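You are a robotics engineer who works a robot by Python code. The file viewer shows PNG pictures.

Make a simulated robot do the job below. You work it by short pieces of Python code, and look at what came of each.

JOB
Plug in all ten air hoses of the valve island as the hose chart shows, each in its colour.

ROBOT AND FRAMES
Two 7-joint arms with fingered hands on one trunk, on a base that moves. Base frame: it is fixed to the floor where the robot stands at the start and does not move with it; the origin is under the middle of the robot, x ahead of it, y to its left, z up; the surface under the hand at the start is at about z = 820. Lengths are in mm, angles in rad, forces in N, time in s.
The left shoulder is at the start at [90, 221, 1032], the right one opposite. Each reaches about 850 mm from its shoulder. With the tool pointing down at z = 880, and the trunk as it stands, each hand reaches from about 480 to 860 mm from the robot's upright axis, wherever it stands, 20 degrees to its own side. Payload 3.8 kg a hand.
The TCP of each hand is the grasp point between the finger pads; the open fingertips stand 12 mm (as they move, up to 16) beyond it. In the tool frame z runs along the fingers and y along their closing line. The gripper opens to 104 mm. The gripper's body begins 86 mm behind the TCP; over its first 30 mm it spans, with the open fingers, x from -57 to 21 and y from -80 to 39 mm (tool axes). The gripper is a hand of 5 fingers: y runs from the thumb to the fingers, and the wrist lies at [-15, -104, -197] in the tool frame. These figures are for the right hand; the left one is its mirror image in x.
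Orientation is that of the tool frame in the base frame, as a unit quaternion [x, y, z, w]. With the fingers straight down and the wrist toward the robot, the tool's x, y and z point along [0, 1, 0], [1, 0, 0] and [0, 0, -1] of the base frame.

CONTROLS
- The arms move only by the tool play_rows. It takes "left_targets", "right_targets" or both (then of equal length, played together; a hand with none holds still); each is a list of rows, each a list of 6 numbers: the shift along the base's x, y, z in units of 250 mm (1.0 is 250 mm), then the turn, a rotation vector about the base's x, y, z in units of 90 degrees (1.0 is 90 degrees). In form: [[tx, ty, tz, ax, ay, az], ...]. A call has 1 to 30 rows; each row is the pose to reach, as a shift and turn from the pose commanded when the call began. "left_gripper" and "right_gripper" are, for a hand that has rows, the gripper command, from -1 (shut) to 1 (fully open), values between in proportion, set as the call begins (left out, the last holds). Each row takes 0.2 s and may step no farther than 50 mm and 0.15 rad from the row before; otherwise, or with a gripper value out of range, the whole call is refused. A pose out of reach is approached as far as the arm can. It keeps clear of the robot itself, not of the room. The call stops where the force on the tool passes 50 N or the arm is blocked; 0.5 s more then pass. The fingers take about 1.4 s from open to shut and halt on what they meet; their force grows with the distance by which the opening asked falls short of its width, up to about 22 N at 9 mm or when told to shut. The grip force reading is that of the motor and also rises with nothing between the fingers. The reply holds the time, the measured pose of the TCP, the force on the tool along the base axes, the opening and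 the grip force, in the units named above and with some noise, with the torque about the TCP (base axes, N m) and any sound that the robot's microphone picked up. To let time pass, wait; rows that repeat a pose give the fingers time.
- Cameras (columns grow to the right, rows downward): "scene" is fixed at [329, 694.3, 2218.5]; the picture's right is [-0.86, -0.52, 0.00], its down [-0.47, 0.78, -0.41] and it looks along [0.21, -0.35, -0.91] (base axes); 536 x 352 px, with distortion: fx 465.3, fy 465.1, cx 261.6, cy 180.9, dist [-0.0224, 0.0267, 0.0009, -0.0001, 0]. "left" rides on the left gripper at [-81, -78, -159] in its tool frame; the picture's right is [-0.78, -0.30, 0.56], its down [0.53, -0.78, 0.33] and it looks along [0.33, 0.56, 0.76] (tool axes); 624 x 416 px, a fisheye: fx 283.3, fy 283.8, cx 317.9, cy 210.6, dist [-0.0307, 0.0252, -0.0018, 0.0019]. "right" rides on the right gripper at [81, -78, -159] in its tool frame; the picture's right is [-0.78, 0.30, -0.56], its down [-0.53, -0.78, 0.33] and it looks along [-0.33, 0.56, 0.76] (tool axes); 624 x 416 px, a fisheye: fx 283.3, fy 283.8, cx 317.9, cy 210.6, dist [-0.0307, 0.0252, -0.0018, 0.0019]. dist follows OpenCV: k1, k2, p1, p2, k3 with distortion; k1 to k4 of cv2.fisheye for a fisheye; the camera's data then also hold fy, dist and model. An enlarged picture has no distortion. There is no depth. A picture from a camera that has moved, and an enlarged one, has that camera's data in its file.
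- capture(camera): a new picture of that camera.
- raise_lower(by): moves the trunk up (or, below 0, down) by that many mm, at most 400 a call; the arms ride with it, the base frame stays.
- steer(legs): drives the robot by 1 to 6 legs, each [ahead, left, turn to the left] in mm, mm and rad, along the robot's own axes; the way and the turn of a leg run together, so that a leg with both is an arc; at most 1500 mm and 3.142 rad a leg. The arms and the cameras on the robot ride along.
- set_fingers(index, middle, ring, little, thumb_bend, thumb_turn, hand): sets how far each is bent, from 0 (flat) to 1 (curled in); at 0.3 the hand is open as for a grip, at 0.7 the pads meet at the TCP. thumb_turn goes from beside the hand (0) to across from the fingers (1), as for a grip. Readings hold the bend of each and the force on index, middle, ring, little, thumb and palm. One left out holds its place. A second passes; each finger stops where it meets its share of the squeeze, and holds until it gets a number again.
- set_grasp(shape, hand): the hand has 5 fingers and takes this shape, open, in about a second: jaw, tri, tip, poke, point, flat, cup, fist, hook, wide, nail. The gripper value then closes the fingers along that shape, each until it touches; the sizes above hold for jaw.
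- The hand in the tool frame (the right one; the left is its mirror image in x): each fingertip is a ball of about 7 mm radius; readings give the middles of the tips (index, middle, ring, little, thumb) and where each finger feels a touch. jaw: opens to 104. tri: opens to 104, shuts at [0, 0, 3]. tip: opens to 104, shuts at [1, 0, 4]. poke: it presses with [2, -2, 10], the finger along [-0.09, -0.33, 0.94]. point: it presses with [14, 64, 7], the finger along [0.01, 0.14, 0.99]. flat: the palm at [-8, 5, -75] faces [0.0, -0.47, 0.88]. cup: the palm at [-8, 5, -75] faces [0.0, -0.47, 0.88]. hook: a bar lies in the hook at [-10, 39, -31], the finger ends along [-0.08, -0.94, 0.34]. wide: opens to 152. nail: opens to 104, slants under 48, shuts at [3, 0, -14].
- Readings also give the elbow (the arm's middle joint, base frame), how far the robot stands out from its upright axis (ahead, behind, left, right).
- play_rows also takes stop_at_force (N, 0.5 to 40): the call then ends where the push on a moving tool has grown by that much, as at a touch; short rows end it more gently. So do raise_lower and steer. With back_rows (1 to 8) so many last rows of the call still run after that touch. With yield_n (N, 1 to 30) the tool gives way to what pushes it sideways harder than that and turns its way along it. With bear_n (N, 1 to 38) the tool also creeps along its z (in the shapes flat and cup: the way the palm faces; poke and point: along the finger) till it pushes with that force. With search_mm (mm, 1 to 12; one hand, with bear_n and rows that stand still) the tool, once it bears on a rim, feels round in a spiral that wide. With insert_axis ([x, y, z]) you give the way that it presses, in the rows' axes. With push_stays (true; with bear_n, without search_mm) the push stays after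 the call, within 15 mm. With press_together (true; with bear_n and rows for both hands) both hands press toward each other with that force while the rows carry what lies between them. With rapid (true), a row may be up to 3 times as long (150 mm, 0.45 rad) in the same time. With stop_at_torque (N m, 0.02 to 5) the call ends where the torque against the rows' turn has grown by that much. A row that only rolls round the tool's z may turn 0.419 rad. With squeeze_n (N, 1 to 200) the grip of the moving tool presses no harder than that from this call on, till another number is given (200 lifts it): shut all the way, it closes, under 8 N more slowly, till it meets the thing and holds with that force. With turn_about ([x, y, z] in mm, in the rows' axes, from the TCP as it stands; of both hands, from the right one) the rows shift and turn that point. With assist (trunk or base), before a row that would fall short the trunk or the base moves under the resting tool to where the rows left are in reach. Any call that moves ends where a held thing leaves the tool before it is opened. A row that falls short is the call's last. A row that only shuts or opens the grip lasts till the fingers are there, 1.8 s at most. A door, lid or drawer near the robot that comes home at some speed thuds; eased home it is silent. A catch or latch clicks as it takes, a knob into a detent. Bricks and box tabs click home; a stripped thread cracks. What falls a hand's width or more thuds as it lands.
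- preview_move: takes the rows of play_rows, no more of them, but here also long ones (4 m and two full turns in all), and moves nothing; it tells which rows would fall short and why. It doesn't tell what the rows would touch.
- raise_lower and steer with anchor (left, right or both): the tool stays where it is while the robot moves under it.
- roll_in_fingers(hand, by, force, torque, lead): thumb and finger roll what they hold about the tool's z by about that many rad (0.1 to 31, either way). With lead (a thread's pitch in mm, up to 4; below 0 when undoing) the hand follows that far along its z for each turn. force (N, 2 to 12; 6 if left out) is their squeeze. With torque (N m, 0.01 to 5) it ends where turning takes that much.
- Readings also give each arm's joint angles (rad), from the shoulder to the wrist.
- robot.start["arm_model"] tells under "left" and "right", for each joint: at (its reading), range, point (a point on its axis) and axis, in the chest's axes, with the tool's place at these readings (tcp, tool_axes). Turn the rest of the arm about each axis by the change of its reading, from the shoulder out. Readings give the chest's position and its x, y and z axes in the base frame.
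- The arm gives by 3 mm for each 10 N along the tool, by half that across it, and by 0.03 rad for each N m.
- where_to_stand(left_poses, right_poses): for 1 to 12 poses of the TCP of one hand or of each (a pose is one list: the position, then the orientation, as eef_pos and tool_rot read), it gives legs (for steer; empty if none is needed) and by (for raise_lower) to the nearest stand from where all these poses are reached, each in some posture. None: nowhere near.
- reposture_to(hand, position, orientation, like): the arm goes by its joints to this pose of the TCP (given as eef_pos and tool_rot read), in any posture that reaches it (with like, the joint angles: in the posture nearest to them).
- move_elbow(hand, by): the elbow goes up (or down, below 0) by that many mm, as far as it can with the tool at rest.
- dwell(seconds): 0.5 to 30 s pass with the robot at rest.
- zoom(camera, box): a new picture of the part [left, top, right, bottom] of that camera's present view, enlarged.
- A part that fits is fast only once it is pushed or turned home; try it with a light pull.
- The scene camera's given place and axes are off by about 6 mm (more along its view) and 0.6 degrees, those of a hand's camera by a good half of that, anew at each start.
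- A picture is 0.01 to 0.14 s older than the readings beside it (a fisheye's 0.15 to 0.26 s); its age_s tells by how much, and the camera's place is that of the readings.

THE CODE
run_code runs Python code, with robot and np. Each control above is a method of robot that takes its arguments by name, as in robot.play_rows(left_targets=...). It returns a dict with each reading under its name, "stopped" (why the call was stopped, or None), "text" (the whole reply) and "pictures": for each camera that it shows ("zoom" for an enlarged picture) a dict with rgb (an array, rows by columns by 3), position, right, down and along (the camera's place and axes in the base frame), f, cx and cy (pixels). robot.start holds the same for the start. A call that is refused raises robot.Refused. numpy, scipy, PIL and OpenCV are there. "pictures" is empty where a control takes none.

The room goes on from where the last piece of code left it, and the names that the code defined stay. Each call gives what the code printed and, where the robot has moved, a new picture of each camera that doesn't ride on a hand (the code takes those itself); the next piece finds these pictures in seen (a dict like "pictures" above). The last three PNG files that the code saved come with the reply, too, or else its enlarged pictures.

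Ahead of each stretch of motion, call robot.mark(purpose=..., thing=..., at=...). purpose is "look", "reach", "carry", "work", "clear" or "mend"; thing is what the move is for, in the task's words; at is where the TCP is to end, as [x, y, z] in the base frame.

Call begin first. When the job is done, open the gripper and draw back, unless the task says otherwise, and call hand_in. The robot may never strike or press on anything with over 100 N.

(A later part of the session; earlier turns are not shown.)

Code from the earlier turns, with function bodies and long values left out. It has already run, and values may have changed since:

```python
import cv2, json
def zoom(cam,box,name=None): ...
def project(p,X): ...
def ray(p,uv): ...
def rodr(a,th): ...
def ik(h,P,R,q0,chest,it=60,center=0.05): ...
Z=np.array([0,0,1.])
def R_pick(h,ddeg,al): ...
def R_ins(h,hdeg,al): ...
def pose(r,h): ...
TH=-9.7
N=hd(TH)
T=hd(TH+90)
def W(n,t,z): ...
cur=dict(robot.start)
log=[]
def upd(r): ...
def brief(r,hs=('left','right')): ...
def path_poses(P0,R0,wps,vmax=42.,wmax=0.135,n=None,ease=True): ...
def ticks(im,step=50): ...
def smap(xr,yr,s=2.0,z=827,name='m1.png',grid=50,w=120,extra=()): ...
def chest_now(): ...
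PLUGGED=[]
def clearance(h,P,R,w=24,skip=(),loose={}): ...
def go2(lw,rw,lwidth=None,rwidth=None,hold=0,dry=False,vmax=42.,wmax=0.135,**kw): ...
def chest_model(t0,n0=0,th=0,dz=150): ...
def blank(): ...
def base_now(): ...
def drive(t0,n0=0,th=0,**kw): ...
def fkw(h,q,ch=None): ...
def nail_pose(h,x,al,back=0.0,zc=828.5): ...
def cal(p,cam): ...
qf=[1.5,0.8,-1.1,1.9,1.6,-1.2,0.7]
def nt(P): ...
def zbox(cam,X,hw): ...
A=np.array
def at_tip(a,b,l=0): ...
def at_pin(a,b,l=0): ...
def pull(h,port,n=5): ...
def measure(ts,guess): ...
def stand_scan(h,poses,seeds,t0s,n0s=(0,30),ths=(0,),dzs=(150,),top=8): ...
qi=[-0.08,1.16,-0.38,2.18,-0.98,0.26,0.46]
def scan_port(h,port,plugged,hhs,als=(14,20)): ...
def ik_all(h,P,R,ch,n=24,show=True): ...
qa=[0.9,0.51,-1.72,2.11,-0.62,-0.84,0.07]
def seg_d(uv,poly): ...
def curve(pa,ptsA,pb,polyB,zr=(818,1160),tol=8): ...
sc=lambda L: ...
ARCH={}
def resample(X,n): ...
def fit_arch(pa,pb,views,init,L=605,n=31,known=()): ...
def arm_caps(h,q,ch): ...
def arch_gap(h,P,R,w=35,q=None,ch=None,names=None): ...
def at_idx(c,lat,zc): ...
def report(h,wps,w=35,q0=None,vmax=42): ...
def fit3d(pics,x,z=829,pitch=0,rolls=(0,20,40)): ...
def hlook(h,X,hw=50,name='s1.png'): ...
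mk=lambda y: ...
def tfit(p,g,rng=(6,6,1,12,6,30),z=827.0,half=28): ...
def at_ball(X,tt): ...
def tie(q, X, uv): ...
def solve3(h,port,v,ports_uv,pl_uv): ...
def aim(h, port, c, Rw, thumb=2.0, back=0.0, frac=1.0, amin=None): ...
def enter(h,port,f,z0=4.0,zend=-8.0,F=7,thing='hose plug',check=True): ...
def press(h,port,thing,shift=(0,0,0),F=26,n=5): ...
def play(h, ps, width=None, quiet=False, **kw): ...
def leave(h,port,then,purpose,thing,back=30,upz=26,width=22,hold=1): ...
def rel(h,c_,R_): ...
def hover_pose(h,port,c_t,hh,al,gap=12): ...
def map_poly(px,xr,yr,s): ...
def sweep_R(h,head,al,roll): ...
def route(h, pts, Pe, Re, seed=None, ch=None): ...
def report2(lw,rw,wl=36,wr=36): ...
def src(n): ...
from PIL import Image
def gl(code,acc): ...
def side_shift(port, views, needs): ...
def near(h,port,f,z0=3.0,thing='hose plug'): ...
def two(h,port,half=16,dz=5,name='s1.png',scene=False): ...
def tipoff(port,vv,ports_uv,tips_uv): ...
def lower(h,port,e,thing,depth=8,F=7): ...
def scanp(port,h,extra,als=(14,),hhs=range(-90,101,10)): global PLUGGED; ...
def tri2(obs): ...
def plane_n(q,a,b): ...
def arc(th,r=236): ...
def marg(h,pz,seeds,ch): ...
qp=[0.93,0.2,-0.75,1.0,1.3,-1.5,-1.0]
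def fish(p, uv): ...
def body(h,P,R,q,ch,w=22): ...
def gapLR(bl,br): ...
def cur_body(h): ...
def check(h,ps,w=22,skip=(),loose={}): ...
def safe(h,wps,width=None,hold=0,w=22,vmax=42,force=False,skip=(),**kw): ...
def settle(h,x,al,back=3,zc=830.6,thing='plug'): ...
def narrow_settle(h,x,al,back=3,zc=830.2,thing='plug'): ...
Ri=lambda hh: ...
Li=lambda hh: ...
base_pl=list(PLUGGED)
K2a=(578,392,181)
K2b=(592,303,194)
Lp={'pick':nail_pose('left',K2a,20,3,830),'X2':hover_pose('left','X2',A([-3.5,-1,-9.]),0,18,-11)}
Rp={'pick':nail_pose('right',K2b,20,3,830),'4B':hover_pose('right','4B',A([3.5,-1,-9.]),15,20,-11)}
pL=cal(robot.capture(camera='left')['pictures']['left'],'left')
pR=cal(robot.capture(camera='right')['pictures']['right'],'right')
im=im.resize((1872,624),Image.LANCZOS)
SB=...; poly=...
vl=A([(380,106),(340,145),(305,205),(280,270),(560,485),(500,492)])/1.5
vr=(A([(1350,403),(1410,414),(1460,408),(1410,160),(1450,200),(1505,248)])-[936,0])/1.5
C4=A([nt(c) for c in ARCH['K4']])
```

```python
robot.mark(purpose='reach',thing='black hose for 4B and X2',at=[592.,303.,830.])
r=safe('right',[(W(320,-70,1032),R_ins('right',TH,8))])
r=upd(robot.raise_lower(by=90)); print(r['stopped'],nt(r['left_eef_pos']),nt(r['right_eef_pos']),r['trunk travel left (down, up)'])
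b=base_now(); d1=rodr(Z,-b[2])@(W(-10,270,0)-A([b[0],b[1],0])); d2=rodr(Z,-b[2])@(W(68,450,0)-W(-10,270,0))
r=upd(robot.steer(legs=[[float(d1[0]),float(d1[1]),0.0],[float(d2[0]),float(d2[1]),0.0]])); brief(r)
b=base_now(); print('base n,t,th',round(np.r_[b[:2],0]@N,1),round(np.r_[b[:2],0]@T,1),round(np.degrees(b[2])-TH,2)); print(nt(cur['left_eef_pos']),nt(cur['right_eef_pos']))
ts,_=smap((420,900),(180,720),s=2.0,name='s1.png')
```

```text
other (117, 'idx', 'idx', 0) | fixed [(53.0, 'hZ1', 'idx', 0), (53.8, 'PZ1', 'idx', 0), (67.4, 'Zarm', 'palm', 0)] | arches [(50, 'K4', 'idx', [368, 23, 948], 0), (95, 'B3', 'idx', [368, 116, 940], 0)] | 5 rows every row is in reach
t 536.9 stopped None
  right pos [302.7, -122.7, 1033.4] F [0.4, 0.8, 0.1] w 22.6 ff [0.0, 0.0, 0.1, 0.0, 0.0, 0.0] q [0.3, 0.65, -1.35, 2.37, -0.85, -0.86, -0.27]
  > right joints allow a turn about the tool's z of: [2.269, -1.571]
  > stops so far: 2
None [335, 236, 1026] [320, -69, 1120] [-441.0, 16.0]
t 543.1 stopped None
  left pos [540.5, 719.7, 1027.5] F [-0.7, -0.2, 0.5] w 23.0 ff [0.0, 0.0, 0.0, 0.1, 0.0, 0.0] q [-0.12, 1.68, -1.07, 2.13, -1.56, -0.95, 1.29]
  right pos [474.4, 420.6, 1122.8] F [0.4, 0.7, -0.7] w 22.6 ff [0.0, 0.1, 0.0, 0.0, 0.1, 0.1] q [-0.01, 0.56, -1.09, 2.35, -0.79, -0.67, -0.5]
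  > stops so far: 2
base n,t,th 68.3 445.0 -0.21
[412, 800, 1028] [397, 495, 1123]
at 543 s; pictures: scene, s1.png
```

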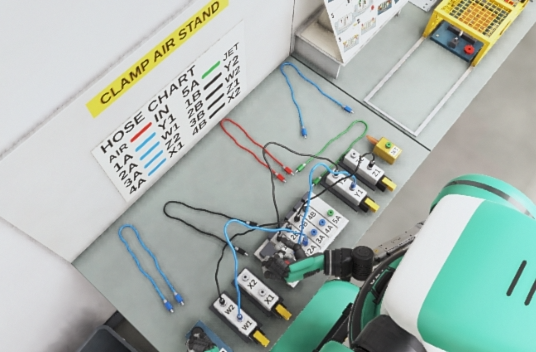

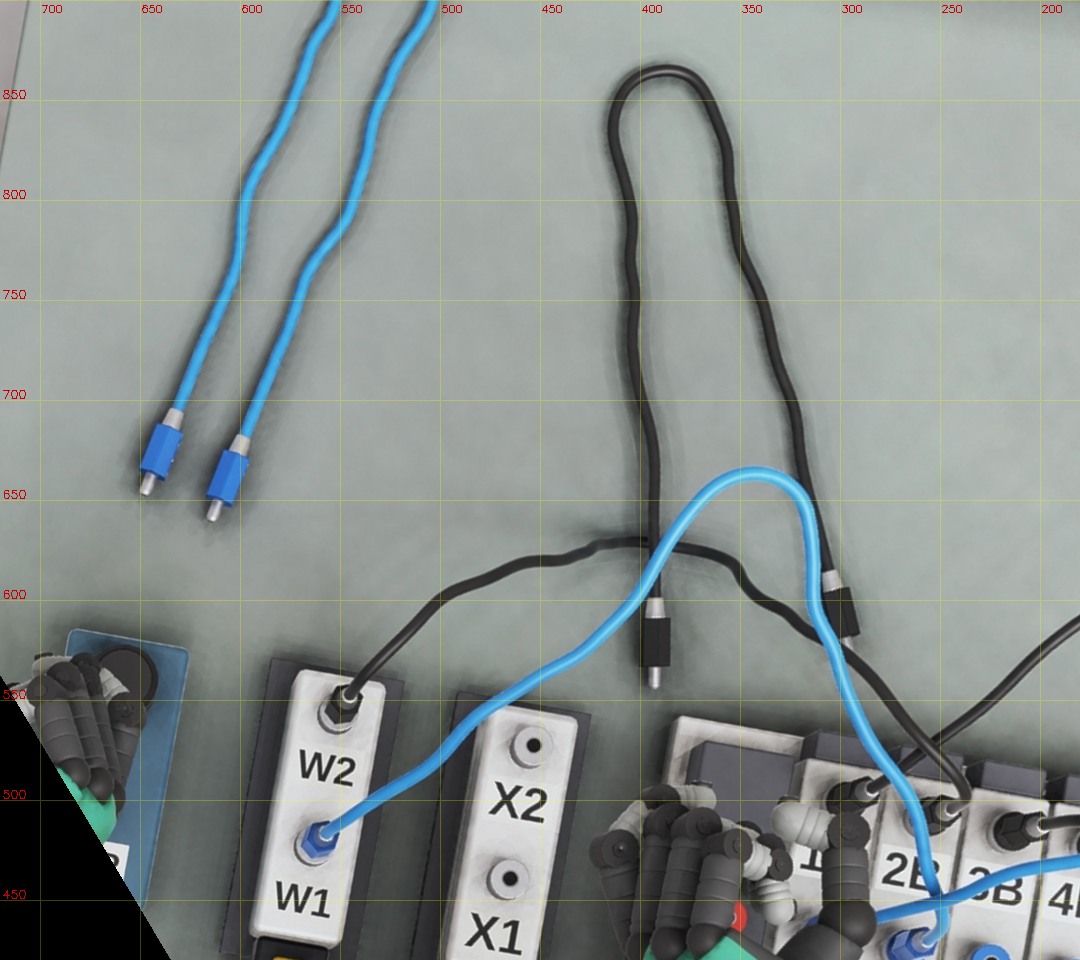

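```python
print([ (j['range']) for j in robot.start['arm_model']['right']['joints']] if 'joints' in robot.start['arm_model']['right'] else robot.start['arm_model']['right'].keys())
def family(h,P,R,ch,q0,w=22,steps=14):
    out=[]
    for sg in (1,-1):
        q=ik(h,P,R,q0,ch,it=40,center=0.0)[0]
        for i in range(steps):
            q2=q.copy(); q2[2]+=sg*0.2; q2,e_,m,_=ik(h,P,R,q2,ch,it=25,center=0.0)
            if e_>1.5 or m<0.02 or abs(q2[2]-q[2])<0.02: break
            q=q2; out.append((round(q[2],2),nt(fkw(h,q,ch)[2][3]),round(m,2),arch_gap(h,P,R,w,q,ch)[:3]))
    return sorted(out)
for dz in (170,200):
    ch=chest_model(445,68.3,-0.2,dz)
    for o in family('right',*nail_pose('right',K2b,17,3,830),ch,qp)[::3]: print(dz,o)
```

```text
dict_keys(['at', 'range', 'point', 'axis', 'slides', 'tcp', 'tool_axes'])
170 (np.float64(-2.11), [382, 199, 1154], np.float64(0.28), [(-31, 'B3', 'arm', [441, 227, 1122]), (-21, 'K3', 'cam', [538, 307, 1000]), (-16, 'K4', 'arm', [360, 183, 1139])])
170 (np.float64(-1.85), [376, 190, 1133], np.float64(0.54), [(-31, 'K4', 'arm', [358, 188, 1134]), (-30, 'B3', 'arm', [435, 215, 1103]), (-21, 'K3', 'cam', [538, 307, 1000])])
170 (np.float64(-1.58), [367, 187, 1111], np.float64(0.56), [(-31, 'K4', 'arm', [360, 202, 1116]), (-27, 'B3', 'arm', [430, 209, 1090]), (-21, 'K3', 'cam', [538, 307, 1000])])
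170 (np.float64(-1.3), [358, 190, 1089], np.float64(0.47), [(-28, 'K4', 'arm', [375, 214, 1091]), (-21, 'K3', 'cam', [538, 307, 1000]), (-17, 'B3', 'arm', [424, 202, 1078])])
170 (np.float64(-1.03), [347, 200, 1068], np.float64(0.37), [(-31, 'K4', 'arm', [388, 225, 1067]), (-21, 'K3', 'cam', [538, 307, 1000]), (-6, 'K1', 'idx', [530, 439, 881])])
170 (np.float64(-0.68), [335, 221, 1048], np.float64(0.24), [(-34, 'K4', 'arm', [399, 244, 1035]), (-21, 'K3', 'cam', [538, 307, 1000]), (-6, 'K1', 'idx', [530, 439, 881])])
170 (np.float64(-0.43), [327, 241, 1038], np.float64(0.16), [(-22, 'K4', 'arm', [401, 249, 1030]), (-21, 'K3', 'cam', [538, 307, 1000]), (-6, 'K1', 'idx', [530, 439, 881])])
170 (np.float64(-0.2), [321, 263, 1034], np.float64(0.1), [(-21, 'K3', 'cam', [538, 307, 1000]), (-12, 'K4', 'arm', [409, 263, 1013]), (-6, 'K1', 'idx', [530, 439, 881])])
170 (np.float64(0.03), [317, 285, 1035], np.float64(0.05), [(-21, 'K3', 'cam', [538, 307, 1000]), (-6, 'K1', 'idx', [530, 439, 881]), (2, 'K4', 'arm', [412, 267, 1008])])
170 (np.float64(0.25), [315, 305, 1041], np.float64(0.03), [(-21, 'K3', 'cam', [538, 307, 1000]), (-6, 'K1', 'idx', [530, 439, 881]), (-5, 'B3', 'arm', [401, 340, 1040])])
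200 (np.float64(-2.2), [360, 250, 1150], np.float64(0.17), [(-21, 'K3', 'cam', [538, 307, 1000]), (-6, 'K1', 'idx', [530, 439, 881]), (3, 'B3', 'arm', [445, 255, 1147])])
200 (np.float64(-1.92), [357, 245, 1142], np.float64(0.37), [(-21, 'K3', 'cam', [538, 307, 1000]), (-6, 'K1', 'idx', [530, 439, 881]), (3, 'K4', 'arm', [360, 202, 1116])])
200 (np.float64(-1.64), [354, 243, 1134], np.float64(0.37), [(-21, 'K3', 'cam', [538, 307, 1000]), (-6, 'K1', 'idx', [530, 439, 881]), (-2, 'K4', 'arm', [360, 202, 1116])])
200 (np.float64(-1.35), [350, 244, 1125], np.float64(0.37), [(-21, 'K3', 'cam', [538, 307, 1000]), (-6, 'K1', 'idx', [530, 439, 881]), (-4, 'K4', 'arm', [364, 205, 1109])])
200 (np.float64(-1.06), [345, 247, 1117], np.float64(0.37), [(-21, 'K3', 'cam', [538, 307, 1000]), (-6, 'K1', 'idx', [530, 439, 881]), (-1, 'K4', 'arm', [364, 205, 1109])])
200 (np.float64(-0.68), [340, 256, 1109], np.float64(0.35), [(-21, 'K3', 'cam', [538, 307, 1000]), (-6, 'K1', 'idx', [530, 439, 881]), (6, 'K4', 'arm', [375, 214, 1091])])
200 (np.float64(-0.4), [337, 264, 1106], np.float64(0.3), [(-21, 'K3', 'cam', [538, 307, 1000]), (-6, 'K1', 'idx', [530, 439, 881]), (8, 'B3', 'arm', [403, 321, 1097])])
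200 (np.float64(-0.12), [335, 272, 1105], np.float64(0.24), [(-21, 'K3', 'cam', [538, 307, 1000]), (-6, 'K1', 'idx', [530, 439, 881]), (2, 'B3', 'arm', [403, 323, 1090])])
200 (np.float64(0.16), [333, 281, 1106], np.float64(0.18), [(-21, 'K3', 'cam', [538, 307, 1000]), (-6, 'K1', 'idx', [530, 439, 881]), (-5, 'B3', 'arm', [403, 323, 1090])])
200 (np.float64(0.44), [333, 290, 1109], np.float64(0.13), [(-21, 'K3', 'cam', [538, 307, 1000]), (-12, 'B3', 'arm', [403, 323, 1090]), (-6, 'K1', 'idx', [530, 439, 881])])
at 543 s; pictures: none, as the robot has not moved
```

```python
for t0 in (540,580):
  for dz in (150,180):
    ch=chest_model(t0,66,-0.2,dz)
    print(t0,dz,marg('left',nail_pose('left',K2a,20,3,830),[qp,qf],ch),marg('right',nail_pose('right',K2b,18,3,830),[qp,qf],ch),marg('left',Lp['X2'],[qa,qi],chest_model(t0,66,0,310)),marg('right',Rp['4B'],[qa,qi],chest_model(t0,66,0,310)))
    for o in family('right',*nail_pose('right',K2b,18,3,830),ch,qp)[::4]: print('   ',o[0],o[1],o[2],[x for x in o[3] if x[2]=='arm'])
```

```text
540 150 0.78 0.45 0.9 0.78
    -2.11 [376, 223, 1156] 0.33 [(-19, 'B3', 'arm', [444, 236, 1133])]
    -1.74 [364, 210, 1120] 0.54 [(-38, 'K4', 'arm', [360, 202, 1116]), (-12, 'B3', 'arm', [435, 215, 1103])]
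    -1.35 [350, 211, 1082] 0.41 [(-36, 'K4', 'arm', [388, 225, 1067])]
    -0.96 [336, 227, 1046] 0.26 [(-34, 'K4', 'arm', [399, 244, 1035])]
    -0.53 [323, 262, 1013] 0.07 [(-24, 'K3', 'arm', [538, 307, 1000]), (-21, 'K4', 'arm', [416, 272, 1003])]
540 180 0.71 0.44 0.9 0.78
    -2.17 [370, 255, 1163] 0.25 [(-9, 'B3', 'arm', [440, 275, 1154])]
    -1.79 [359, 243, 1137] 0.53 [(-1, 'K4', 'arm', [360, 202, 1116])]
    -1.4 [347, 243, 1109] 0.42 [(-8, 'K4', 'arm', [367, 208, 1103])]
    -1.01 [335, 253, 1082] 0.3 [(-2, 'K4', 'arm', [390, 229, 1060])]
    -0.55 [324, 280, 1057] 0.15 [(8, 'B3', 'arm', [403, 331, 1061])]
    -0.23 [319, 306, 1046] 0.05 [(-7, 'B3', 'arm', [402, 337, 1047])]
580 150 0.66 0.42 0.91 0.8
    -2.14 [370, 245, 1158] 0.32 [(-8, 'B3', 'arm', [445, 255, 1147])]
    -1.75 [356, 232, 1123] 0.51 [(-17, 'K4', 'arm', [364, 205, 1109])]
    -1.35 [342, 233, 1086] 0.38 [(-18, 'K4', 'arm', [388, 225, 1067])]
    -0.95 [330, 248, 1049] 0.23 [(-17, 'K4', 'arm', [401, 249, 1030])]
    -0.51 [319, 282, 1015] 0.04 [(-21, 'K3', 'arm', [533, 312, 998]), (-7, 'K4', 'arm', [419, 276, 998])]
580 180 0.6 0.41 0.91 0.8
    -2.19 [365, 277, 1165] 0.25 [(-19, 'B3', 'arm', [420, 303, 1143])]
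    -1.8 [354, 265, 1140] 0.5 [(-1, 'B3', 'arm', [409, 313, 1126])]
    -1.4 [342, 264, 1111] 0.39 [(6, 'B3', 'arm', [403, 321, 1097])]
    -1.0 [331, 275, 1084] 0.27 [(4, 'B3', 'arm', [403, 327, 1075])]
    -0.54 [321, 301, 1058] 0.12 [(-7, 'B3', 'arm', [403, 334, 1054])]
    -0.21 [318, 327, 1047] 0.02 [(-21, 'B3', 'arm', [401, 340, 1040])]
at 543 s; pictures: none, as the robot has not moved
```

```python
def armgap(h,q,ch):
    pts=fkw(h,q,ch)[2]; sh,el,wr=pts[1],pts[3],pts[5]
    X2,r2=arm_caps(h,q,ch); X2=np.vstack([X2,[sh+(el-sh)*s for s in np.linspace(0.4,1,6)]]); r2=np.r_[r2,np.full(6,42)]
    out=[]
    for n,C in ARCH.items():
        # depth by which the arm's underside lies below the hose, where it passes over it
        dxy=np.linalg.norm(X2[:,None,:2]-C[None,:,:2],axis=2); m=dxy<r2[:,None]+3
        if m.any():
            und=X2[:,2][:,None]-np.sqrt(np.maximum((r2[:,None]+3)**2-dxy**2,0)); out.append((round(float((C[:,2][None]-und)[m].max())),n))
    return sorted(out,reverse=True)[:3]
for n0,t0 in ((68,445),(110,445),(110,520)):
  for al in (14,18):
    for dz in (180,220,260,290):
        ch=chest_model(t0,n0,-0.2,dz); pk=nail_pose('right',K2b,al,3,830); res=[]
        for q3 in (-1.3,-2.1):
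            sd=A([1.6,0.2,q3,0.8,2.0 if q3>-2 else 2.5,-1.2,-1.1]); q,e_,m,_=ik('right',*pk,sd,ch,it=60,center=0.0)
            res.append((round(e_),round(float(q[2]),1),round(float(q[3]),2),round(float(m),2),nt(fkw('right',q,ch)[2][3]),armgap('right',q,ch)))
        if res[0][0]<3: print(n0,t0,al,dz,*res)
```

```text
68 445 14 180 (0, -1.5, 0.79, 0.59, [358, 183, 1112], [(94, 'B3'), (82, 'K4'), (13, 'K3')]) (0, -2.0, 0.79, 0.37, [375, 192, 1156], [(63, 'B3'), (33, 'K4'), (3, 'K3')])
68 445 18 180 (0, -1.5, 0.64, 0.51, [361, 208, 1113], [(102, 'B3'), (69, 'K4'), (7, 'K3')]) (0, -2.0, 0.64, 0.35, [374, 215, 1146], [(76, 'B3'), (26, 'K4'), (-2, 'K3')])
110 445 14 180 (0, -1.5, 1.12, 0.69, [387, 136, 1109], [(84, 'K4'), (34, 'B3'), (22, 'K3')]) (0, -2.1, 1.12, 0.4, [414, 151, 1173], [(16, 'K4'), (9, 'K3'), (-25, 'B3')])
110 445 14 220 (0, -1.5, 0.85, 0.67, [375, 174, 1137], [(67, 'B3'), (60, 'K4'), (10, 'K3')]) (0, -2.1, 0.85, 0.38, [396, 186, 1182], [(29, 'B3'), (0, 'K4'), (-1, 'K3')])
110 445 14 260 (1, -1.5, 0.19, 0.16, [354, 273, 1171], [(67, 'B3'), (-23, 'K3'), (-93, 'K4')]) (1, -2.0, 0.19, 0.16, [354, 273, 1171], [(67, 'B3'), (-23, 'K3'), (-93, 'K4')])
110 445 18 180 (0, -1.5, 1.02, 0.62, [392, 152, 1108], [(86, 'K4'), (56, 'B3'), (22, 'K3')]) (0, -2.1, 1.03, 0.38, [416, 166, 1167], [(18, 'K4'), (5, 'K3'), (5, 'B3')])
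110 445 18 220 (0, -1.5, 0.71, 0.59, [378, 197, 1137], [(74, 'B3'), (48, 'K4'), (4, 'K3')]) (0, -2.1, 0.71, 0.36, [395, 206, 1173], [(47, 'B3'), (-7, 'K3'), (-8, 'K4')])
110 520 14 180 (0, -1.5, 1.18, 0.63, [369, 166, 1114], [(87, 'K4'), (79, 'B3'), (16, 'K3')]) (0, -2.1, 1.18, 0.42, [399, 180, 1181], [(25, 'B3'), (2, 'K4'), (1, 'K3')])
110 520 14 220 (0, -1.5, 0.93, 0.64, [362, 201, 1141], [(80, 'B3'), (45, 'K4'), (4, 'K3')]) (0, -2.1, 0.93, 0.39, [388, 213, 1190], [(38, 'B3'), (-10, 'K3'), (-26, 'K4')])
110 520 14 260 (0, -1.5, 0.5, 0.47, [355, 265, 1168], [(70, 'B3'), (-20, 'K3'), (-82, 'K4')]) (0, -2.1, 0.5, 0.35, [367, 271, 1189], [(52, 'B3'), (-27, 'K3'), (-106, 'K4')])
110 520 18 180 (0, -1.5, 1.1, 0.57, [376, 180, 1113], [(85, 'B3'), (83, 'K4'), (13, 'K3')]) (0, -2.1, 1.1, 0.39, [404, 194, 1175], [(35, 'B3'), (-4, 'K4'), (-4, 'K3')])
110 520 18 220 (0, -1.5, 0.82, 0.57, [369, 220, 1140], [(84, 'B3'), (28, 'K4'), (-2, 'K3')]) (0, -2.1, 0.82, 0.37, [391, 231, 1182], [(48, 'B3'), (-17, 'K3'), (-43, 'K4')])
at 543 s; pictures: none, as the robot has not moved
```

```python
r=drive(445,108)
wr=route('right',[(W(505,470,1128),0.45)],W(566,408,1085),R_pick('right',190,10),seed=[1.6,0.2,-1.9,0.9,2.3,-1.2,-1.1])
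wl=route('left',[(W(530,770,1035),0.5)],W(600,700,1025),R_pick('left',181,12),seed=qf)
check('right',path_poses(*pose(cur,'right'),wr)); check('left',path_poses(*pose(cur,'left'),wl))
```

```text
t 546.0 stopped stopped in leg 1: the robot was blocked (the scanner: something stands in the base's way); the commanded pose is now the measured one
  left pos [562.8, 718.9, 1026.1] F [-0.4, 2.1, 0.1] w 23.0 ff [0.0, 0.0, 0.0, 0.0, 0.1, 0.0] q [-0.12, 1.68, -1.07, 2.13, -1.56, -0.95, 1.29]
  right pos [496.9, 420.9, 1122.3] F [0.1, 0.7, -0.7] w 22.6 ff [0.1, 0.0, 0.1, 0.0, 0.0, 0.0] q [-0.01, 0.56, -1.09, 2.35, -0.78, -0.67, -0.5]
  > stops so far: 3
  > stopped in leg 1: the robot was blocked (the scanner: something stands in the base's way); the commanded pose is now the measured one
base n,t,th 89.7 446.2 0.02
right end [ 1.36  0.38 -1.5   1.05  2.07 -1.43 -1.27] 0 0.58
left end [ 1.11  0.73 -1.2   0.95  1.95 -1.39 -1.26] 0 0.62
other (201, 'idx', 'curl', 0) | fixed [(158.5, 'h1A', 'cam', 0), (167.1, 'h2A', 'cam', 0), (172.8, 'wall', 'flange', 14)] | arches [(13, 'K4', 'arm', [366, 165, 1151], 9), (55, 'B2', 'idx', [496, 532, 1074], 6)] | 15 rows every row is in reach
other (54, 'cam', 'idx', 11) | fixed [(103.9, 'hW1', 'cam', 7), (117.0, 'hW2', 'cam', 9), (126.1, 'PW1', 'cam', 6)] | arches [(15, 'B2', 'cam', [436, 565, 1052], 10), (80, 'K1', 'cam', [465, 612, 981], 10)] | 24 rows every row is in reach
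at 546 s; pictures: scene
```

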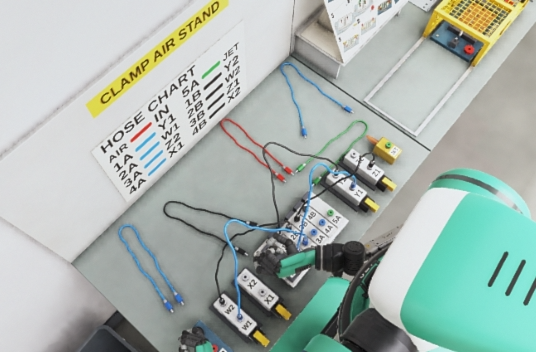

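```python
robot.mark(purpose='reach',thing='black hose for 4B and X2',at=[592.,303.,830.])
r=go2(wl,wr)
print(nt(cur['left_elbow']),nt(cur['right_elbow']))
pL=cal(robot.capture(camera='left')['pictures']['left'],'left'); pR=cal(robot.capture(camera='right')['pictures']['right'],'right')
im=Image.new('RGB',(1248,416)); im.paste(Image.fromarray(pL['rgb']),(0,0)); im.paste(Image.fromarray(pR['rgb']),(624,0)); im=im.resize((1872,624),Image.LANCZOS); im.save('s2.png')
```

```text
t 551.3 stopped None
  left pos [710.0, 589.2, 1025.2] F [-0.9, 0.4, 0.0] w 23.0 ff [0.1, 0.1, 0.0, 0.1, 0.0, 0.0] q [0.8, 0.46, -0.31, 0.95, 1.23, -1.73, -1.26]
  right pos [628.2, 308.1, 1084.6] F [-0.2, 0.0, 0.9] w 22.6 ff [0.0, 0.0, 0.0, 0.0, 0.0, 0.1] q [1.01, 0.22, -0.79, 1.06, 1.44, -1.74, -1.2]
  > left joints allow a turn about the tool's z of: [0.349, -2.618]
  > right joints allow a turn about the tool's z of: [2.443, -0.524]
  > stops so far: 3
[309, 787, 1206] [354, 182, 1235]
at 551 s; pictures: scene, s2.png
```

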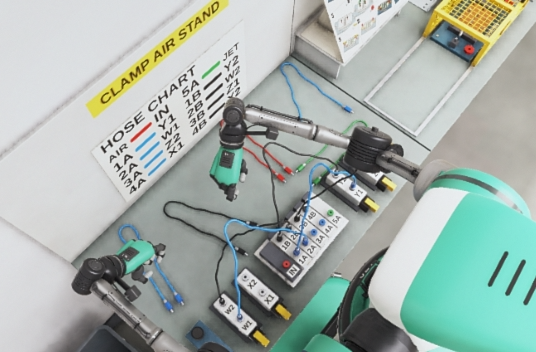

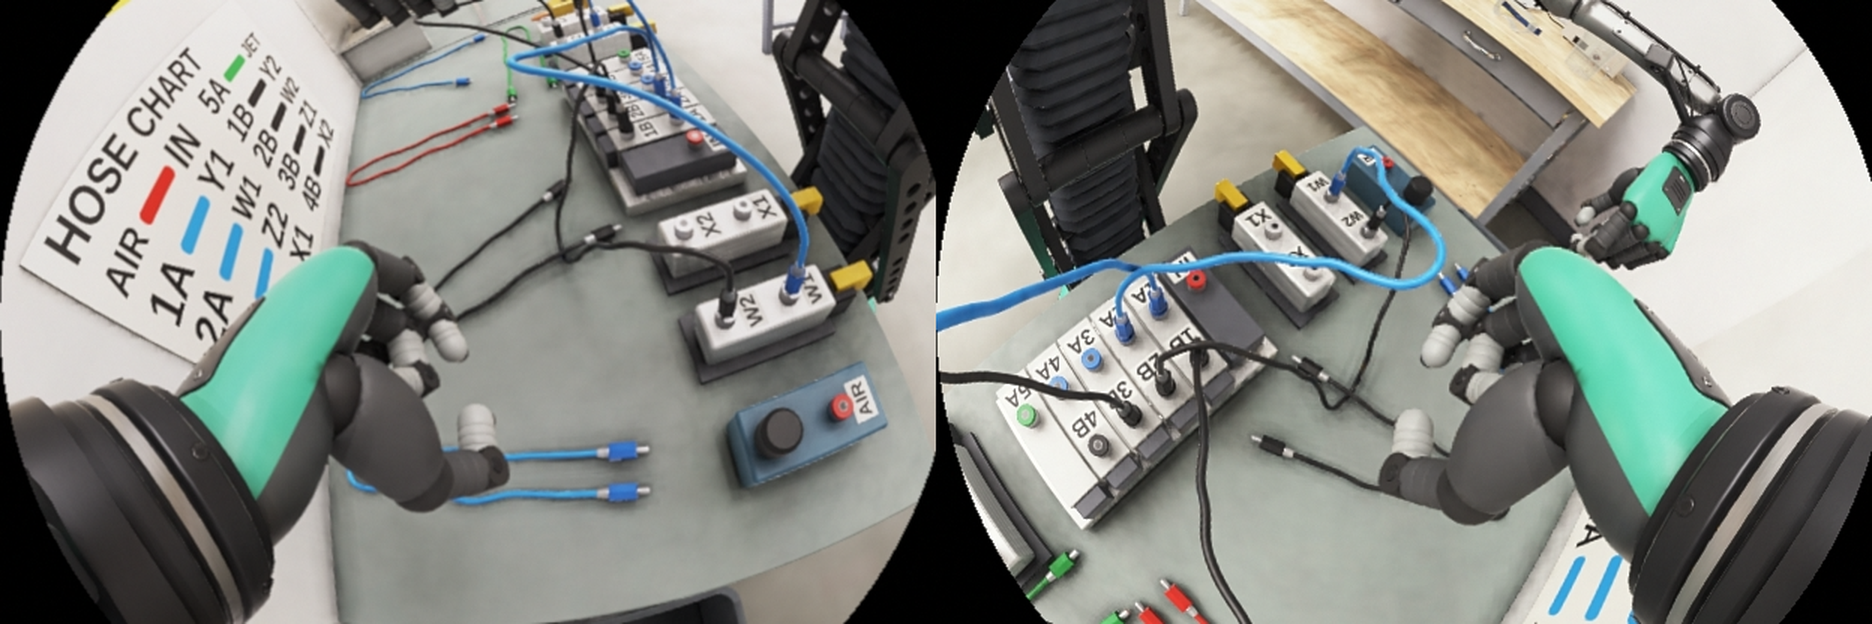

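```python
for nm,ul,ur in (('roller left end',(868,138),(1165,112)),('roller right end',(803,66),(1015,165))):
    Xk=tri2([(pL,A(ul)/1.5),(pR,(A(ur)-[936,0])/1.5)]); print(nm,nt(Xk),(project(pL,Xk)*1.5).round(),(project(pR,Xk)*1.5+[936,0]).round())
za=cal(zoom('left',[470,0,624,220]),'left'); zb=cal(zoom('right',[0,0,200,220]),'right'); ims=[]
for q in (za,zb):
    im=(255*(q['rgb']/255.)**0.5).astype(np.uint8).copy()
    for z_,col in ((820,(255,0,0)),(950,(0,200,0))):
        for n_ in (251,):
            for t_ in range(250,660,20):
                X_=W(n_,t_,z_)
                if (X_-q['position'])@q['along']>0:
                    u,v=project(q,X_); 
                    if abs(u)<3000 and abs(v)<3000: cv2.circle(im,(int(u),int(v)),2,col,-1)
    ims.append(ticks(im))
Image.fromarray(np.hstack(ims)).save('s1.png')
print([(l['time'],l['chest position'],l['robot x, y, heading'],l['stands out'],l['trunk travel left (down, up)']) for l in log[-60::12] if 'stands out' in l])
```

```text
roller left end [173, 524, 904] [874. 132.] [1167.  120.]
roller right end [113, 341, 877] [809.  58.] [1020.  177.]
[(397.3, [86.5, 394.7, 1340.8], [112.6, 389.5, -0.174], [326.0, 355.0, 426.0, 528.0], [-411.0, 46.0]), (428.7, [-8.8, -123.7, 1116.0], [-33.0, -116.4, -0.174], [690.0, 384.0, 548.0, 350.0], [-191.0, 266.0]), (457.9, [-8.0, -123.1, 1115.9], [-33.0, -116.4, -0.174], [729.0, 384.0, 367.0, 350.0], [-191.0, 266.0]), (480.3, [-8.9, -123.1, 1115.6], [-33.0, -116.4, -0.174], [719.0, 384.0, 339.0, 443.0], [-191.0, 266.0]), (520.0, [-52.3, -115.7, 1278.6], [-33.0, -116.4, -0.174], [387.0, 384.0, 580.0, 350.0], [-351.0, 106.0])]
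at 551 s; pictures: s1.png
```

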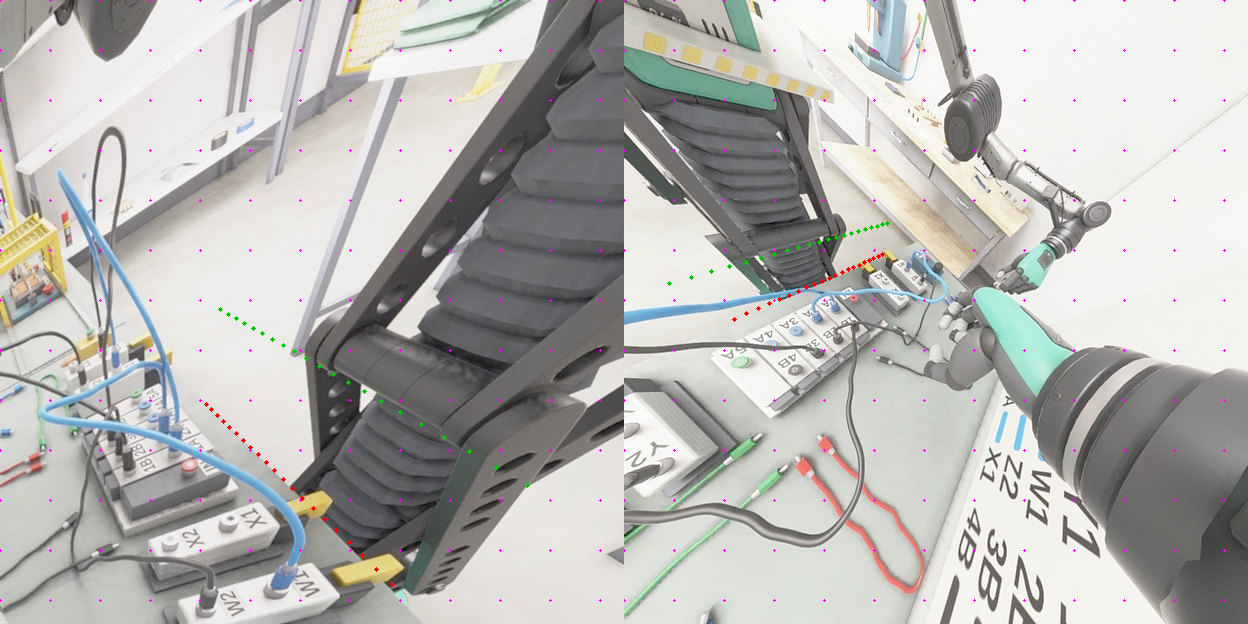

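```python
sel=[(i,l['time'],l['trunk travel left (down, up)'],list(l.get('pictures',{}).keys())) for i,l in enumerate(log) if 'trunk travel left (down, up)' in l]
print(sel[0],sel[-1],[s for s in sel if s[3]][-8:])
import os,glob
print(sorted(os.listdir('.'))[-20:])
print(robot.start['text'][:1500])
```

```text
(0, 4.7, [-125.0, 331.0], []) (225, 551.3, [-441.0, 15.0], []) []
['.shown', 'b.png', 'left.png', 'm1.png', 'm2.png', 'm3.png', 'now.json', 'pics', 'printed.txt', 'right.png', 's1.png', 's2.png', 's3.png', 's_left.png', 's_right.png', 's_scene.png', 'z0.png', 'z1.png', 'z2.png', 'z3.png']
time: 0.0
left_eef_pos: [464.2, 281.5, 1086.8]
left_tool_rot: [0.706, 0.708, 0.001, 0.0]
left_ft_force: [0.5, 0.3, -0.9]
left_torque: [-0.02, -0.01, -0.01]
left_gripper_width: 103.8
left_finger_force: 0.0
left_shape: jaw
left_bend: [0.3, 0.3, 0.3, 0.3, 0.3, 0.97]
left_finger forces: [0.0, 0.0, 0.0, 0.0, 0.0, 0.1]
left_fingertips: [[-5.4, 58.0, 3.1], [11.5, 58.8, 3.8], [27.2, 60.5, -0.5], [43.0, 57.3, -19.1], [0.0, -59.0, 2.1]]
left_joint angles: [1.667, 1.07, -0.478, 2.039, 1.367, -2.011, 0.716]
left_elbow: [246.4, 473.3, 1026.8]
right_eef_pos: [549.4, -57.0, 1107.9]
right_tool_rot: [0.707, 0.707, 0.0, 0.0]
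right_ft_force: [-0.9, 0.1, 0.5]
right_torque: [-0.03, -0.02, 0.03]
right_gripper_width: 103.6
right_finger_force: 0.1
right_shape: jaw
right_bend: [0.3, 0.3, 0.3, 0.3, 0.3, 0.97]
right_finger forces: [0.0, 0.0, 0.0, 0.1, 0.1, 0.0]
right_fingertips: [[5.5, 57.9, 3.0], [-11.0, 59.3, 3.6], [-27.5, 59.2, -0.2], [-43.6, 57.2, -19.2], [-0.2, -59.1, 2.4]]
right_joint angles: [2.105, 0.449, -1.052, 1.62, -1.932, 1.904, -2.126]
right_elbow: [354.9, -324.0, 1114.5]
trunk travel left (down, up): [-125.0, 331.0]
robot x, y, heading: [-1.0, 1.7, -0.003]
stands out: [625.0, 316.0, 550.0, 401.0]
chest position: [52.8, 0.2, 1042.4]
chest axes: [[0.9592, 0.0, -0.2826], [0.0, 1.0, -0.0001], [0.2826, 0.0001, 0.9592]]
at 551 s; pictures: none, as the robot has not moved
```

```python
def on_t(q,uv,t_):
    dv=ray(q,A(uv,float)); s=(t_-q['position']@T)/(dv@T); return q['position']+s*dv
def kneeview(name):
    K_=W(180,446,850); qa_=zbox('left',K_,62); qb_=zbox('right',K_,62); ims=[]
    for q in (qa_,qb_):
        im=(255*(q['rgb']/255.)**0.45).astype(np.uint8).copy()
        for t_ in range(250,660,10):
            u,v=project(q,W(251,t_,820)); cv2.circle(im,(int(u),int(v)),1,(255,0,0),-1)
        ims.append(ticks(im))
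    Image.fromarray(np.hstack(ims)).save(name); return qa_,qb_
k1=kneeview('s1.png')
robot.mark(purpose='reach',thing='black hose for 4B and X2',at=[592.,303.,830.])
r=upd(robot.raise_lower(by=-50)); print(r['stopped'],nt(r['left_eef_pos']),nt(r['right_eef_pos']),nt(r['right_elbow']))
k2=kneeview('s2.png')
```

```text
None [599, 700, 977] [567, 410, 1036] [350, 200, 1166]
at 553 s; pictures: scene, s1.png, s2.png
```

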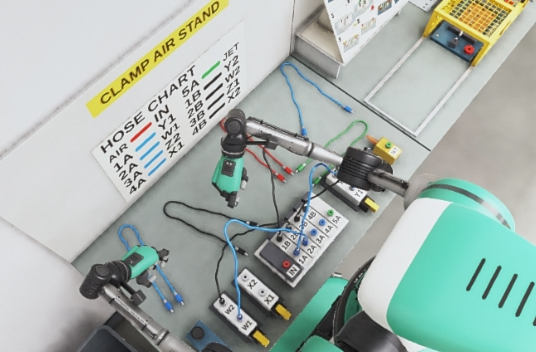

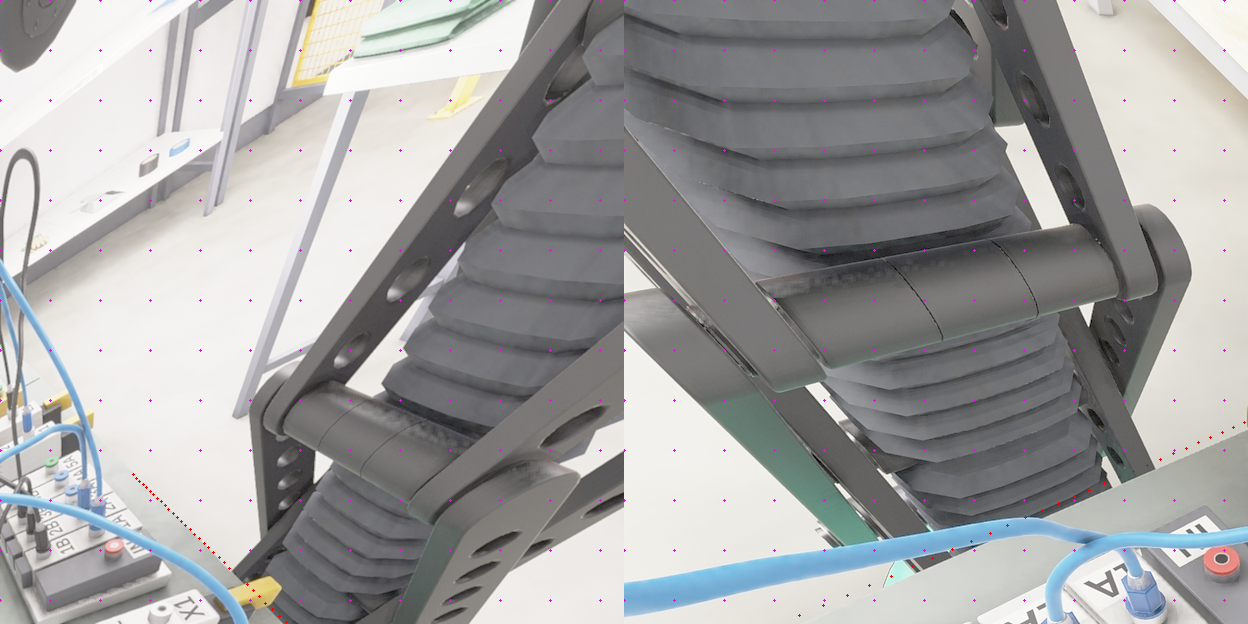

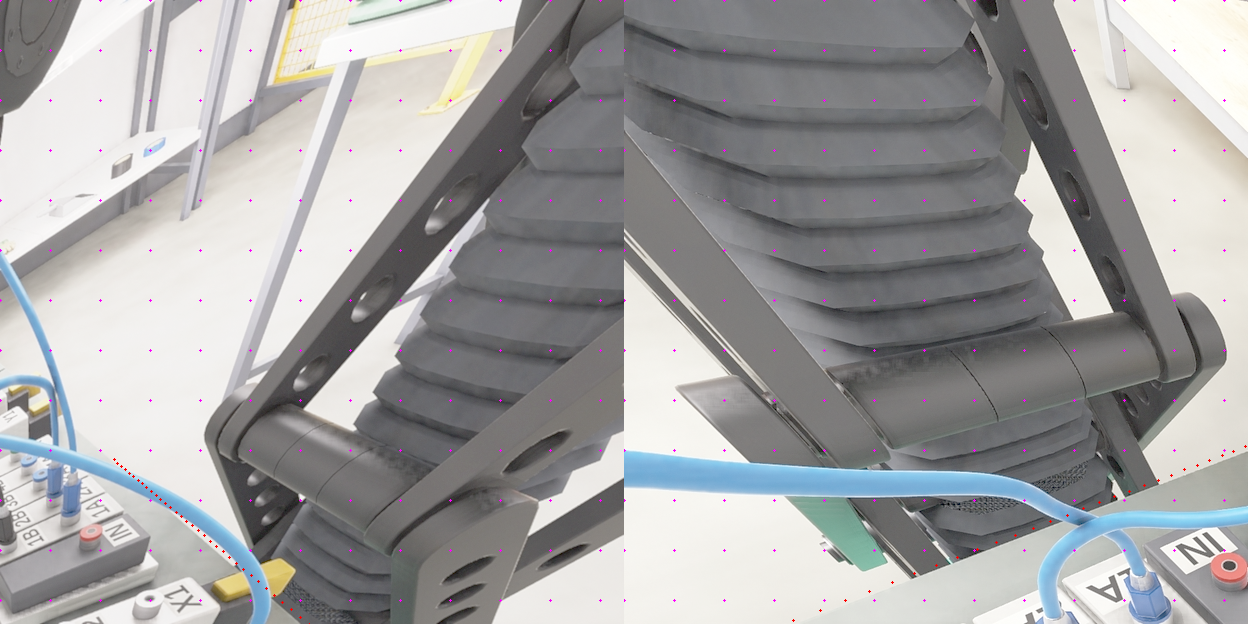

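```python
print(brief(cur) if callable(brief) else '')
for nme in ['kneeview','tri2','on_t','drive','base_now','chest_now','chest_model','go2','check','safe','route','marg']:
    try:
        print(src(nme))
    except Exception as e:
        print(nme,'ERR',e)
blank()
```

```text
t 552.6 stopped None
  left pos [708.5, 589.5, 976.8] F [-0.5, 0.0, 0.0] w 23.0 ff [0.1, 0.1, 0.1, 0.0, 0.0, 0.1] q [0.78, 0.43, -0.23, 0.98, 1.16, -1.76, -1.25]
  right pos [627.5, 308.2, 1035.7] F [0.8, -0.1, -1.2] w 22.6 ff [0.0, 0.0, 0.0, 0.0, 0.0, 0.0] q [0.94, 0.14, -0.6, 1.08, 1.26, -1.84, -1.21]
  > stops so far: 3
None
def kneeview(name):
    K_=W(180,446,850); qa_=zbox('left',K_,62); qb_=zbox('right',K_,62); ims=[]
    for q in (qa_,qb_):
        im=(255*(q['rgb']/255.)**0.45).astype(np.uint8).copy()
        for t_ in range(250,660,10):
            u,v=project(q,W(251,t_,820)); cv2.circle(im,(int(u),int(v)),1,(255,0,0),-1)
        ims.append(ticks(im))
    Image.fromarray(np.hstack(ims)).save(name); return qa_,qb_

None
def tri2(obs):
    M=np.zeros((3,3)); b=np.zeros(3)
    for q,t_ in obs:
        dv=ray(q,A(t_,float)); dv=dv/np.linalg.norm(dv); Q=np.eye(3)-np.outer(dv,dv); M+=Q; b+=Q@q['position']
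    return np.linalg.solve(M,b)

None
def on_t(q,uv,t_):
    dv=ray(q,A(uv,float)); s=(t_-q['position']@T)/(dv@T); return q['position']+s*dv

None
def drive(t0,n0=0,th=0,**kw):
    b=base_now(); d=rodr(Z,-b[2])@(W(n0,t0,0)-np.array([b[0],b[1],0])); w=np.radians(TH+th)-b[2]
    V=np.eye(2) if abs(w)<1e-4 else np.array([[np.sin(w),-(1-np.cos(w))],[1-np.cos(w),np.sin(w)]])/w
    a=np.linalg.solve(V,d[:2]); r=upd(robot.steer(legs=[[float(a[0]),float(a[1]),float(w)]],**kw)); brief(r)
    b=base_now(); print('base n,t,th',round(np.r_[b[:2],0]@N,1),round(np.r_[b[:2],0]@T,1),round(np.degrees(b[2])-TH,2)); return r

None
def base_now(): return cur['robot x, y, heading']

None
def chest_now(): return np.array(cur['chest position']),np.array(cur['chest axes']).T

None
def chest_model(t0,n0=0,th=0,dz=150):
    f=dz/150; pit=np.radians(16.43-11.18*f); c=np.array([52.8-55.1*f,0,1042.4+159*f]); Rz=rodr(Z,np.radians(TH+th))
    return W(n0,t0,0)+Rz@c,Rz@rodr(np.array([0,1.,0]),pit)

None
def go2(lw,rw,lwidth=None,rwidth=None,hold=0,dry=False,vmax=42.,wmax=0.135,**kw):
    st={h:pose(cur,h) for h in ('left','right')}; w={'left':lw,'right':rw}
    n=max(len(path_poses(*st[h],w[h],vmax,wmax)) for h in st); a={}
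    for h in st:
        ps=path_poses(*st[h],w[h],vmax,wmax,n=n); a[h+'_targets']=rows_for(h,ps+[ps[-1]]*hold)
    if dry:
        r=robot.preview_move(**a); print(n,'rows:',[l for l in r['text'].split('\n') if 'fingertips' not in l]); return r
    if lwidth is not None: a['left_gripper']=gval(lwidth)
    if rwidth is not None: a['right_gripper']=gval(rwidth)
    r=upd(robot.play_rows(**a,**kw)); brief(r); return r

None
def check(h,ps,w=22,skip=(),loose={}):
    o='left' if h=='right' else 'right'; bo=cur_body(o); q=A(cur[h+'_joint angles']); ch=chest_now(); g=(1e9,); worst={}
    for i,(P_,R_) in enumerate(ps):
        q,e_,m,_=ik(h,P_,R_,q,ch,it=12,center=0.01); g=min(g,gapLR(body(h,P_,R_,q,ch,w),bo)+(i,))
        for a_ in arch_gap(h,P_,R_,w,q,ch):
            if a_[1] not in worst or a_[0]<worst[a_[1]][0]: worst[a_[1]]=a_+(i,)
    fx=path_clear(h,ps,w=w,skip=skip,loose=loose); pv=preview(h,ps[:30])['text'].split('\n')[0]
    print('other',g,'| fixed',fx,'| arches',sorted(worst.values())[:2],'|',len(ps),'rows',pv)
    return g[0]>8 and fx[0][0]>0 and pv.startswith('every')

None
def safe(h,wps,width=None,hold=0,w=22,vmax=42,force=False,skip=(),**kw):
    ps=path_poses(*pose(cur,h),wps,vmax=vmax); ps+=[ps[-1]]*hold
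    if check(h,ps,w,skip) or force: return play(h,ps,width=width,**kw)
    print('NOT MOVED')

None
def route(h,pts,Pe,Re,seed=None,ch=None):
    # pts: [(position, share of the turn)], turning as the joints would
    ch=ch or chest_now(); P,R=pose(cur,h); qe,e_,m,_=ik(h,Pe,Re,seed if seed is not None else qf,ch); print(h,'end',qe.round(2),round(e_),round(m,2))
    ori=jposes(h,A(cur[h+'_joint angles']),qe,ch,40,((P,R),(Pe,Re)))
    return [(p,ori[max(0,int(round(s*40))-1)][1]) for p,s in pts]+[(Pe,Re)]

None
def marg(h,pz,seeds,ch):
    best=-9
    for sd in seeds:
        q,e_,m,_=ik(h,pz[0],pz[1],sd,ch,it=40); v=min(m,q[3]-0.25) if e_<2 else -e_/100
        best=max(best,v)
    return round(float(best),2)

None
at 553 s; pictures: b.png
```

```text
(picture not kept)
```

```python
k3=kneeview('kn.png')
print(base_now(), chest_now())
print({k:v for k,v in cur.items() if 'stand' in k or 'out' in k})
print(cur['text'])
p=robot.capture(camera='scene')['pictures']['scene']
Image.fromarray(p['rgb']).resize((1340,880),Image.BICUBIC).save('s.png')
for a,b in ((k1,[((322,447),(318,340)),((362,473),(414,315))]),(k2,[((275,475),(373,420)),((318,502),(461,397))])):
    for ul,ur in b:
        X=tri2([(a[0],ul),(a[1],ur)]); print(nt(X))
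```

```text
[163.6, 424.7, -0.169] (array([ 136.2,  428.7, 1320.9]), array([[ 9.858e-01,  1.677e-01,  1.220e-02],
       [-1.677e-01,  9.858e-01, -2.000e-03],
       [-1.240e-02, -1.000e-04,  9.999e-01]]))
{'stands out': [618.0, 373.0, 422.0, 357.0], "left joints allow a turn about the tool's z of": [0.349, -2.618], "right joints allow a turn about the tool's z of": [2.443, -0.524], 'left hand out of reach, approached as far as the arm can': 'row 3 (row 3: joint 4 at its end (1 is at the shoulder); short by 11.0 mm and 0.035 rad)'}
time: 552.6
left_eef_pos: [708.5, 589.5, 976.8]
left_tool_rot: [0.995, 0.008, -0.104, 0.002]
left_ft_force: [-0.5, 0.0, 0.0]
left_torque: [0.0, 0.02, 0.01]
left_gripper_width: 23.0
left_finger_force: 0.0
left_shape: nail
left_bend: [0.72, 0.93, 0.95, 0.97, 0.5, 1.0]
left_finger forces: [0.1, 0.1, 0.1, 0.0, 0.0, 0.1]
left_fingertips: [[-2.2, 18.6, -13.4], [8.7, -4.5, -46.9], [25.0, -7.4, -56.5], [36.5, -9.0, -62.7], [-2.1, -18.8, -14.8]]
left_joint angles: [0.775, 0.429, -0.232, 0.984, 1.157, -1.765, -1.255]
left_elbow: [436.4, 719.9, 1145.6]
right_eef_pos: [627.5, 308.2, 1035.7]
right_tool_rot: [-0.086, 0.993, -0.008, -0.085]
right_ft_force: [0.8, -0.1, -1.2]
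right_torque: [0.01, -0.03, -0.02]
right_gripper_width: 22.6
right_finger_force: 0.1
right_shape: nail
right_bend: [0.72, 0.93, 0.95, 0.96, 0.5, 1.0]
right_finger forces: [0.0, 0.0, 0.0, 0.0, 0.0, 0.0]
right_fingertips: [[2.4, 19.6, -13.7], [-8.4, -4.5, -47.1], [-24.0, -6.4, -56.3], [-35.3, -9.6, -62.8], [2.7, -19.5, -15.3]]
right_joint angles: [0.941, 0.145, -0.599, 1.082, 1.262, -1.845, -1.21]
right_elbow: [379.0, 138.3, 1166.5]
trunk travel left (down, up): [-391.0, 65.0]
robot x, y, heading: [163.6, 424.7, -0.169]
stands out: [618.0, 373.0, 422.0, 357.0]
chest position: [136.2, 428.7, 1320.9]
chest axes: [[0.9858, -0.1677, -0.0124], [0.1677, 0.9858, -0.0001], [0.0122, -0.002, 0.9999]]
stops so far: 3
[159, 418, 876]
[159, 471, 876]
[185, 417, 837]
[184, 469, 835]
at 553 s; pictures: kn.png, s.png
```

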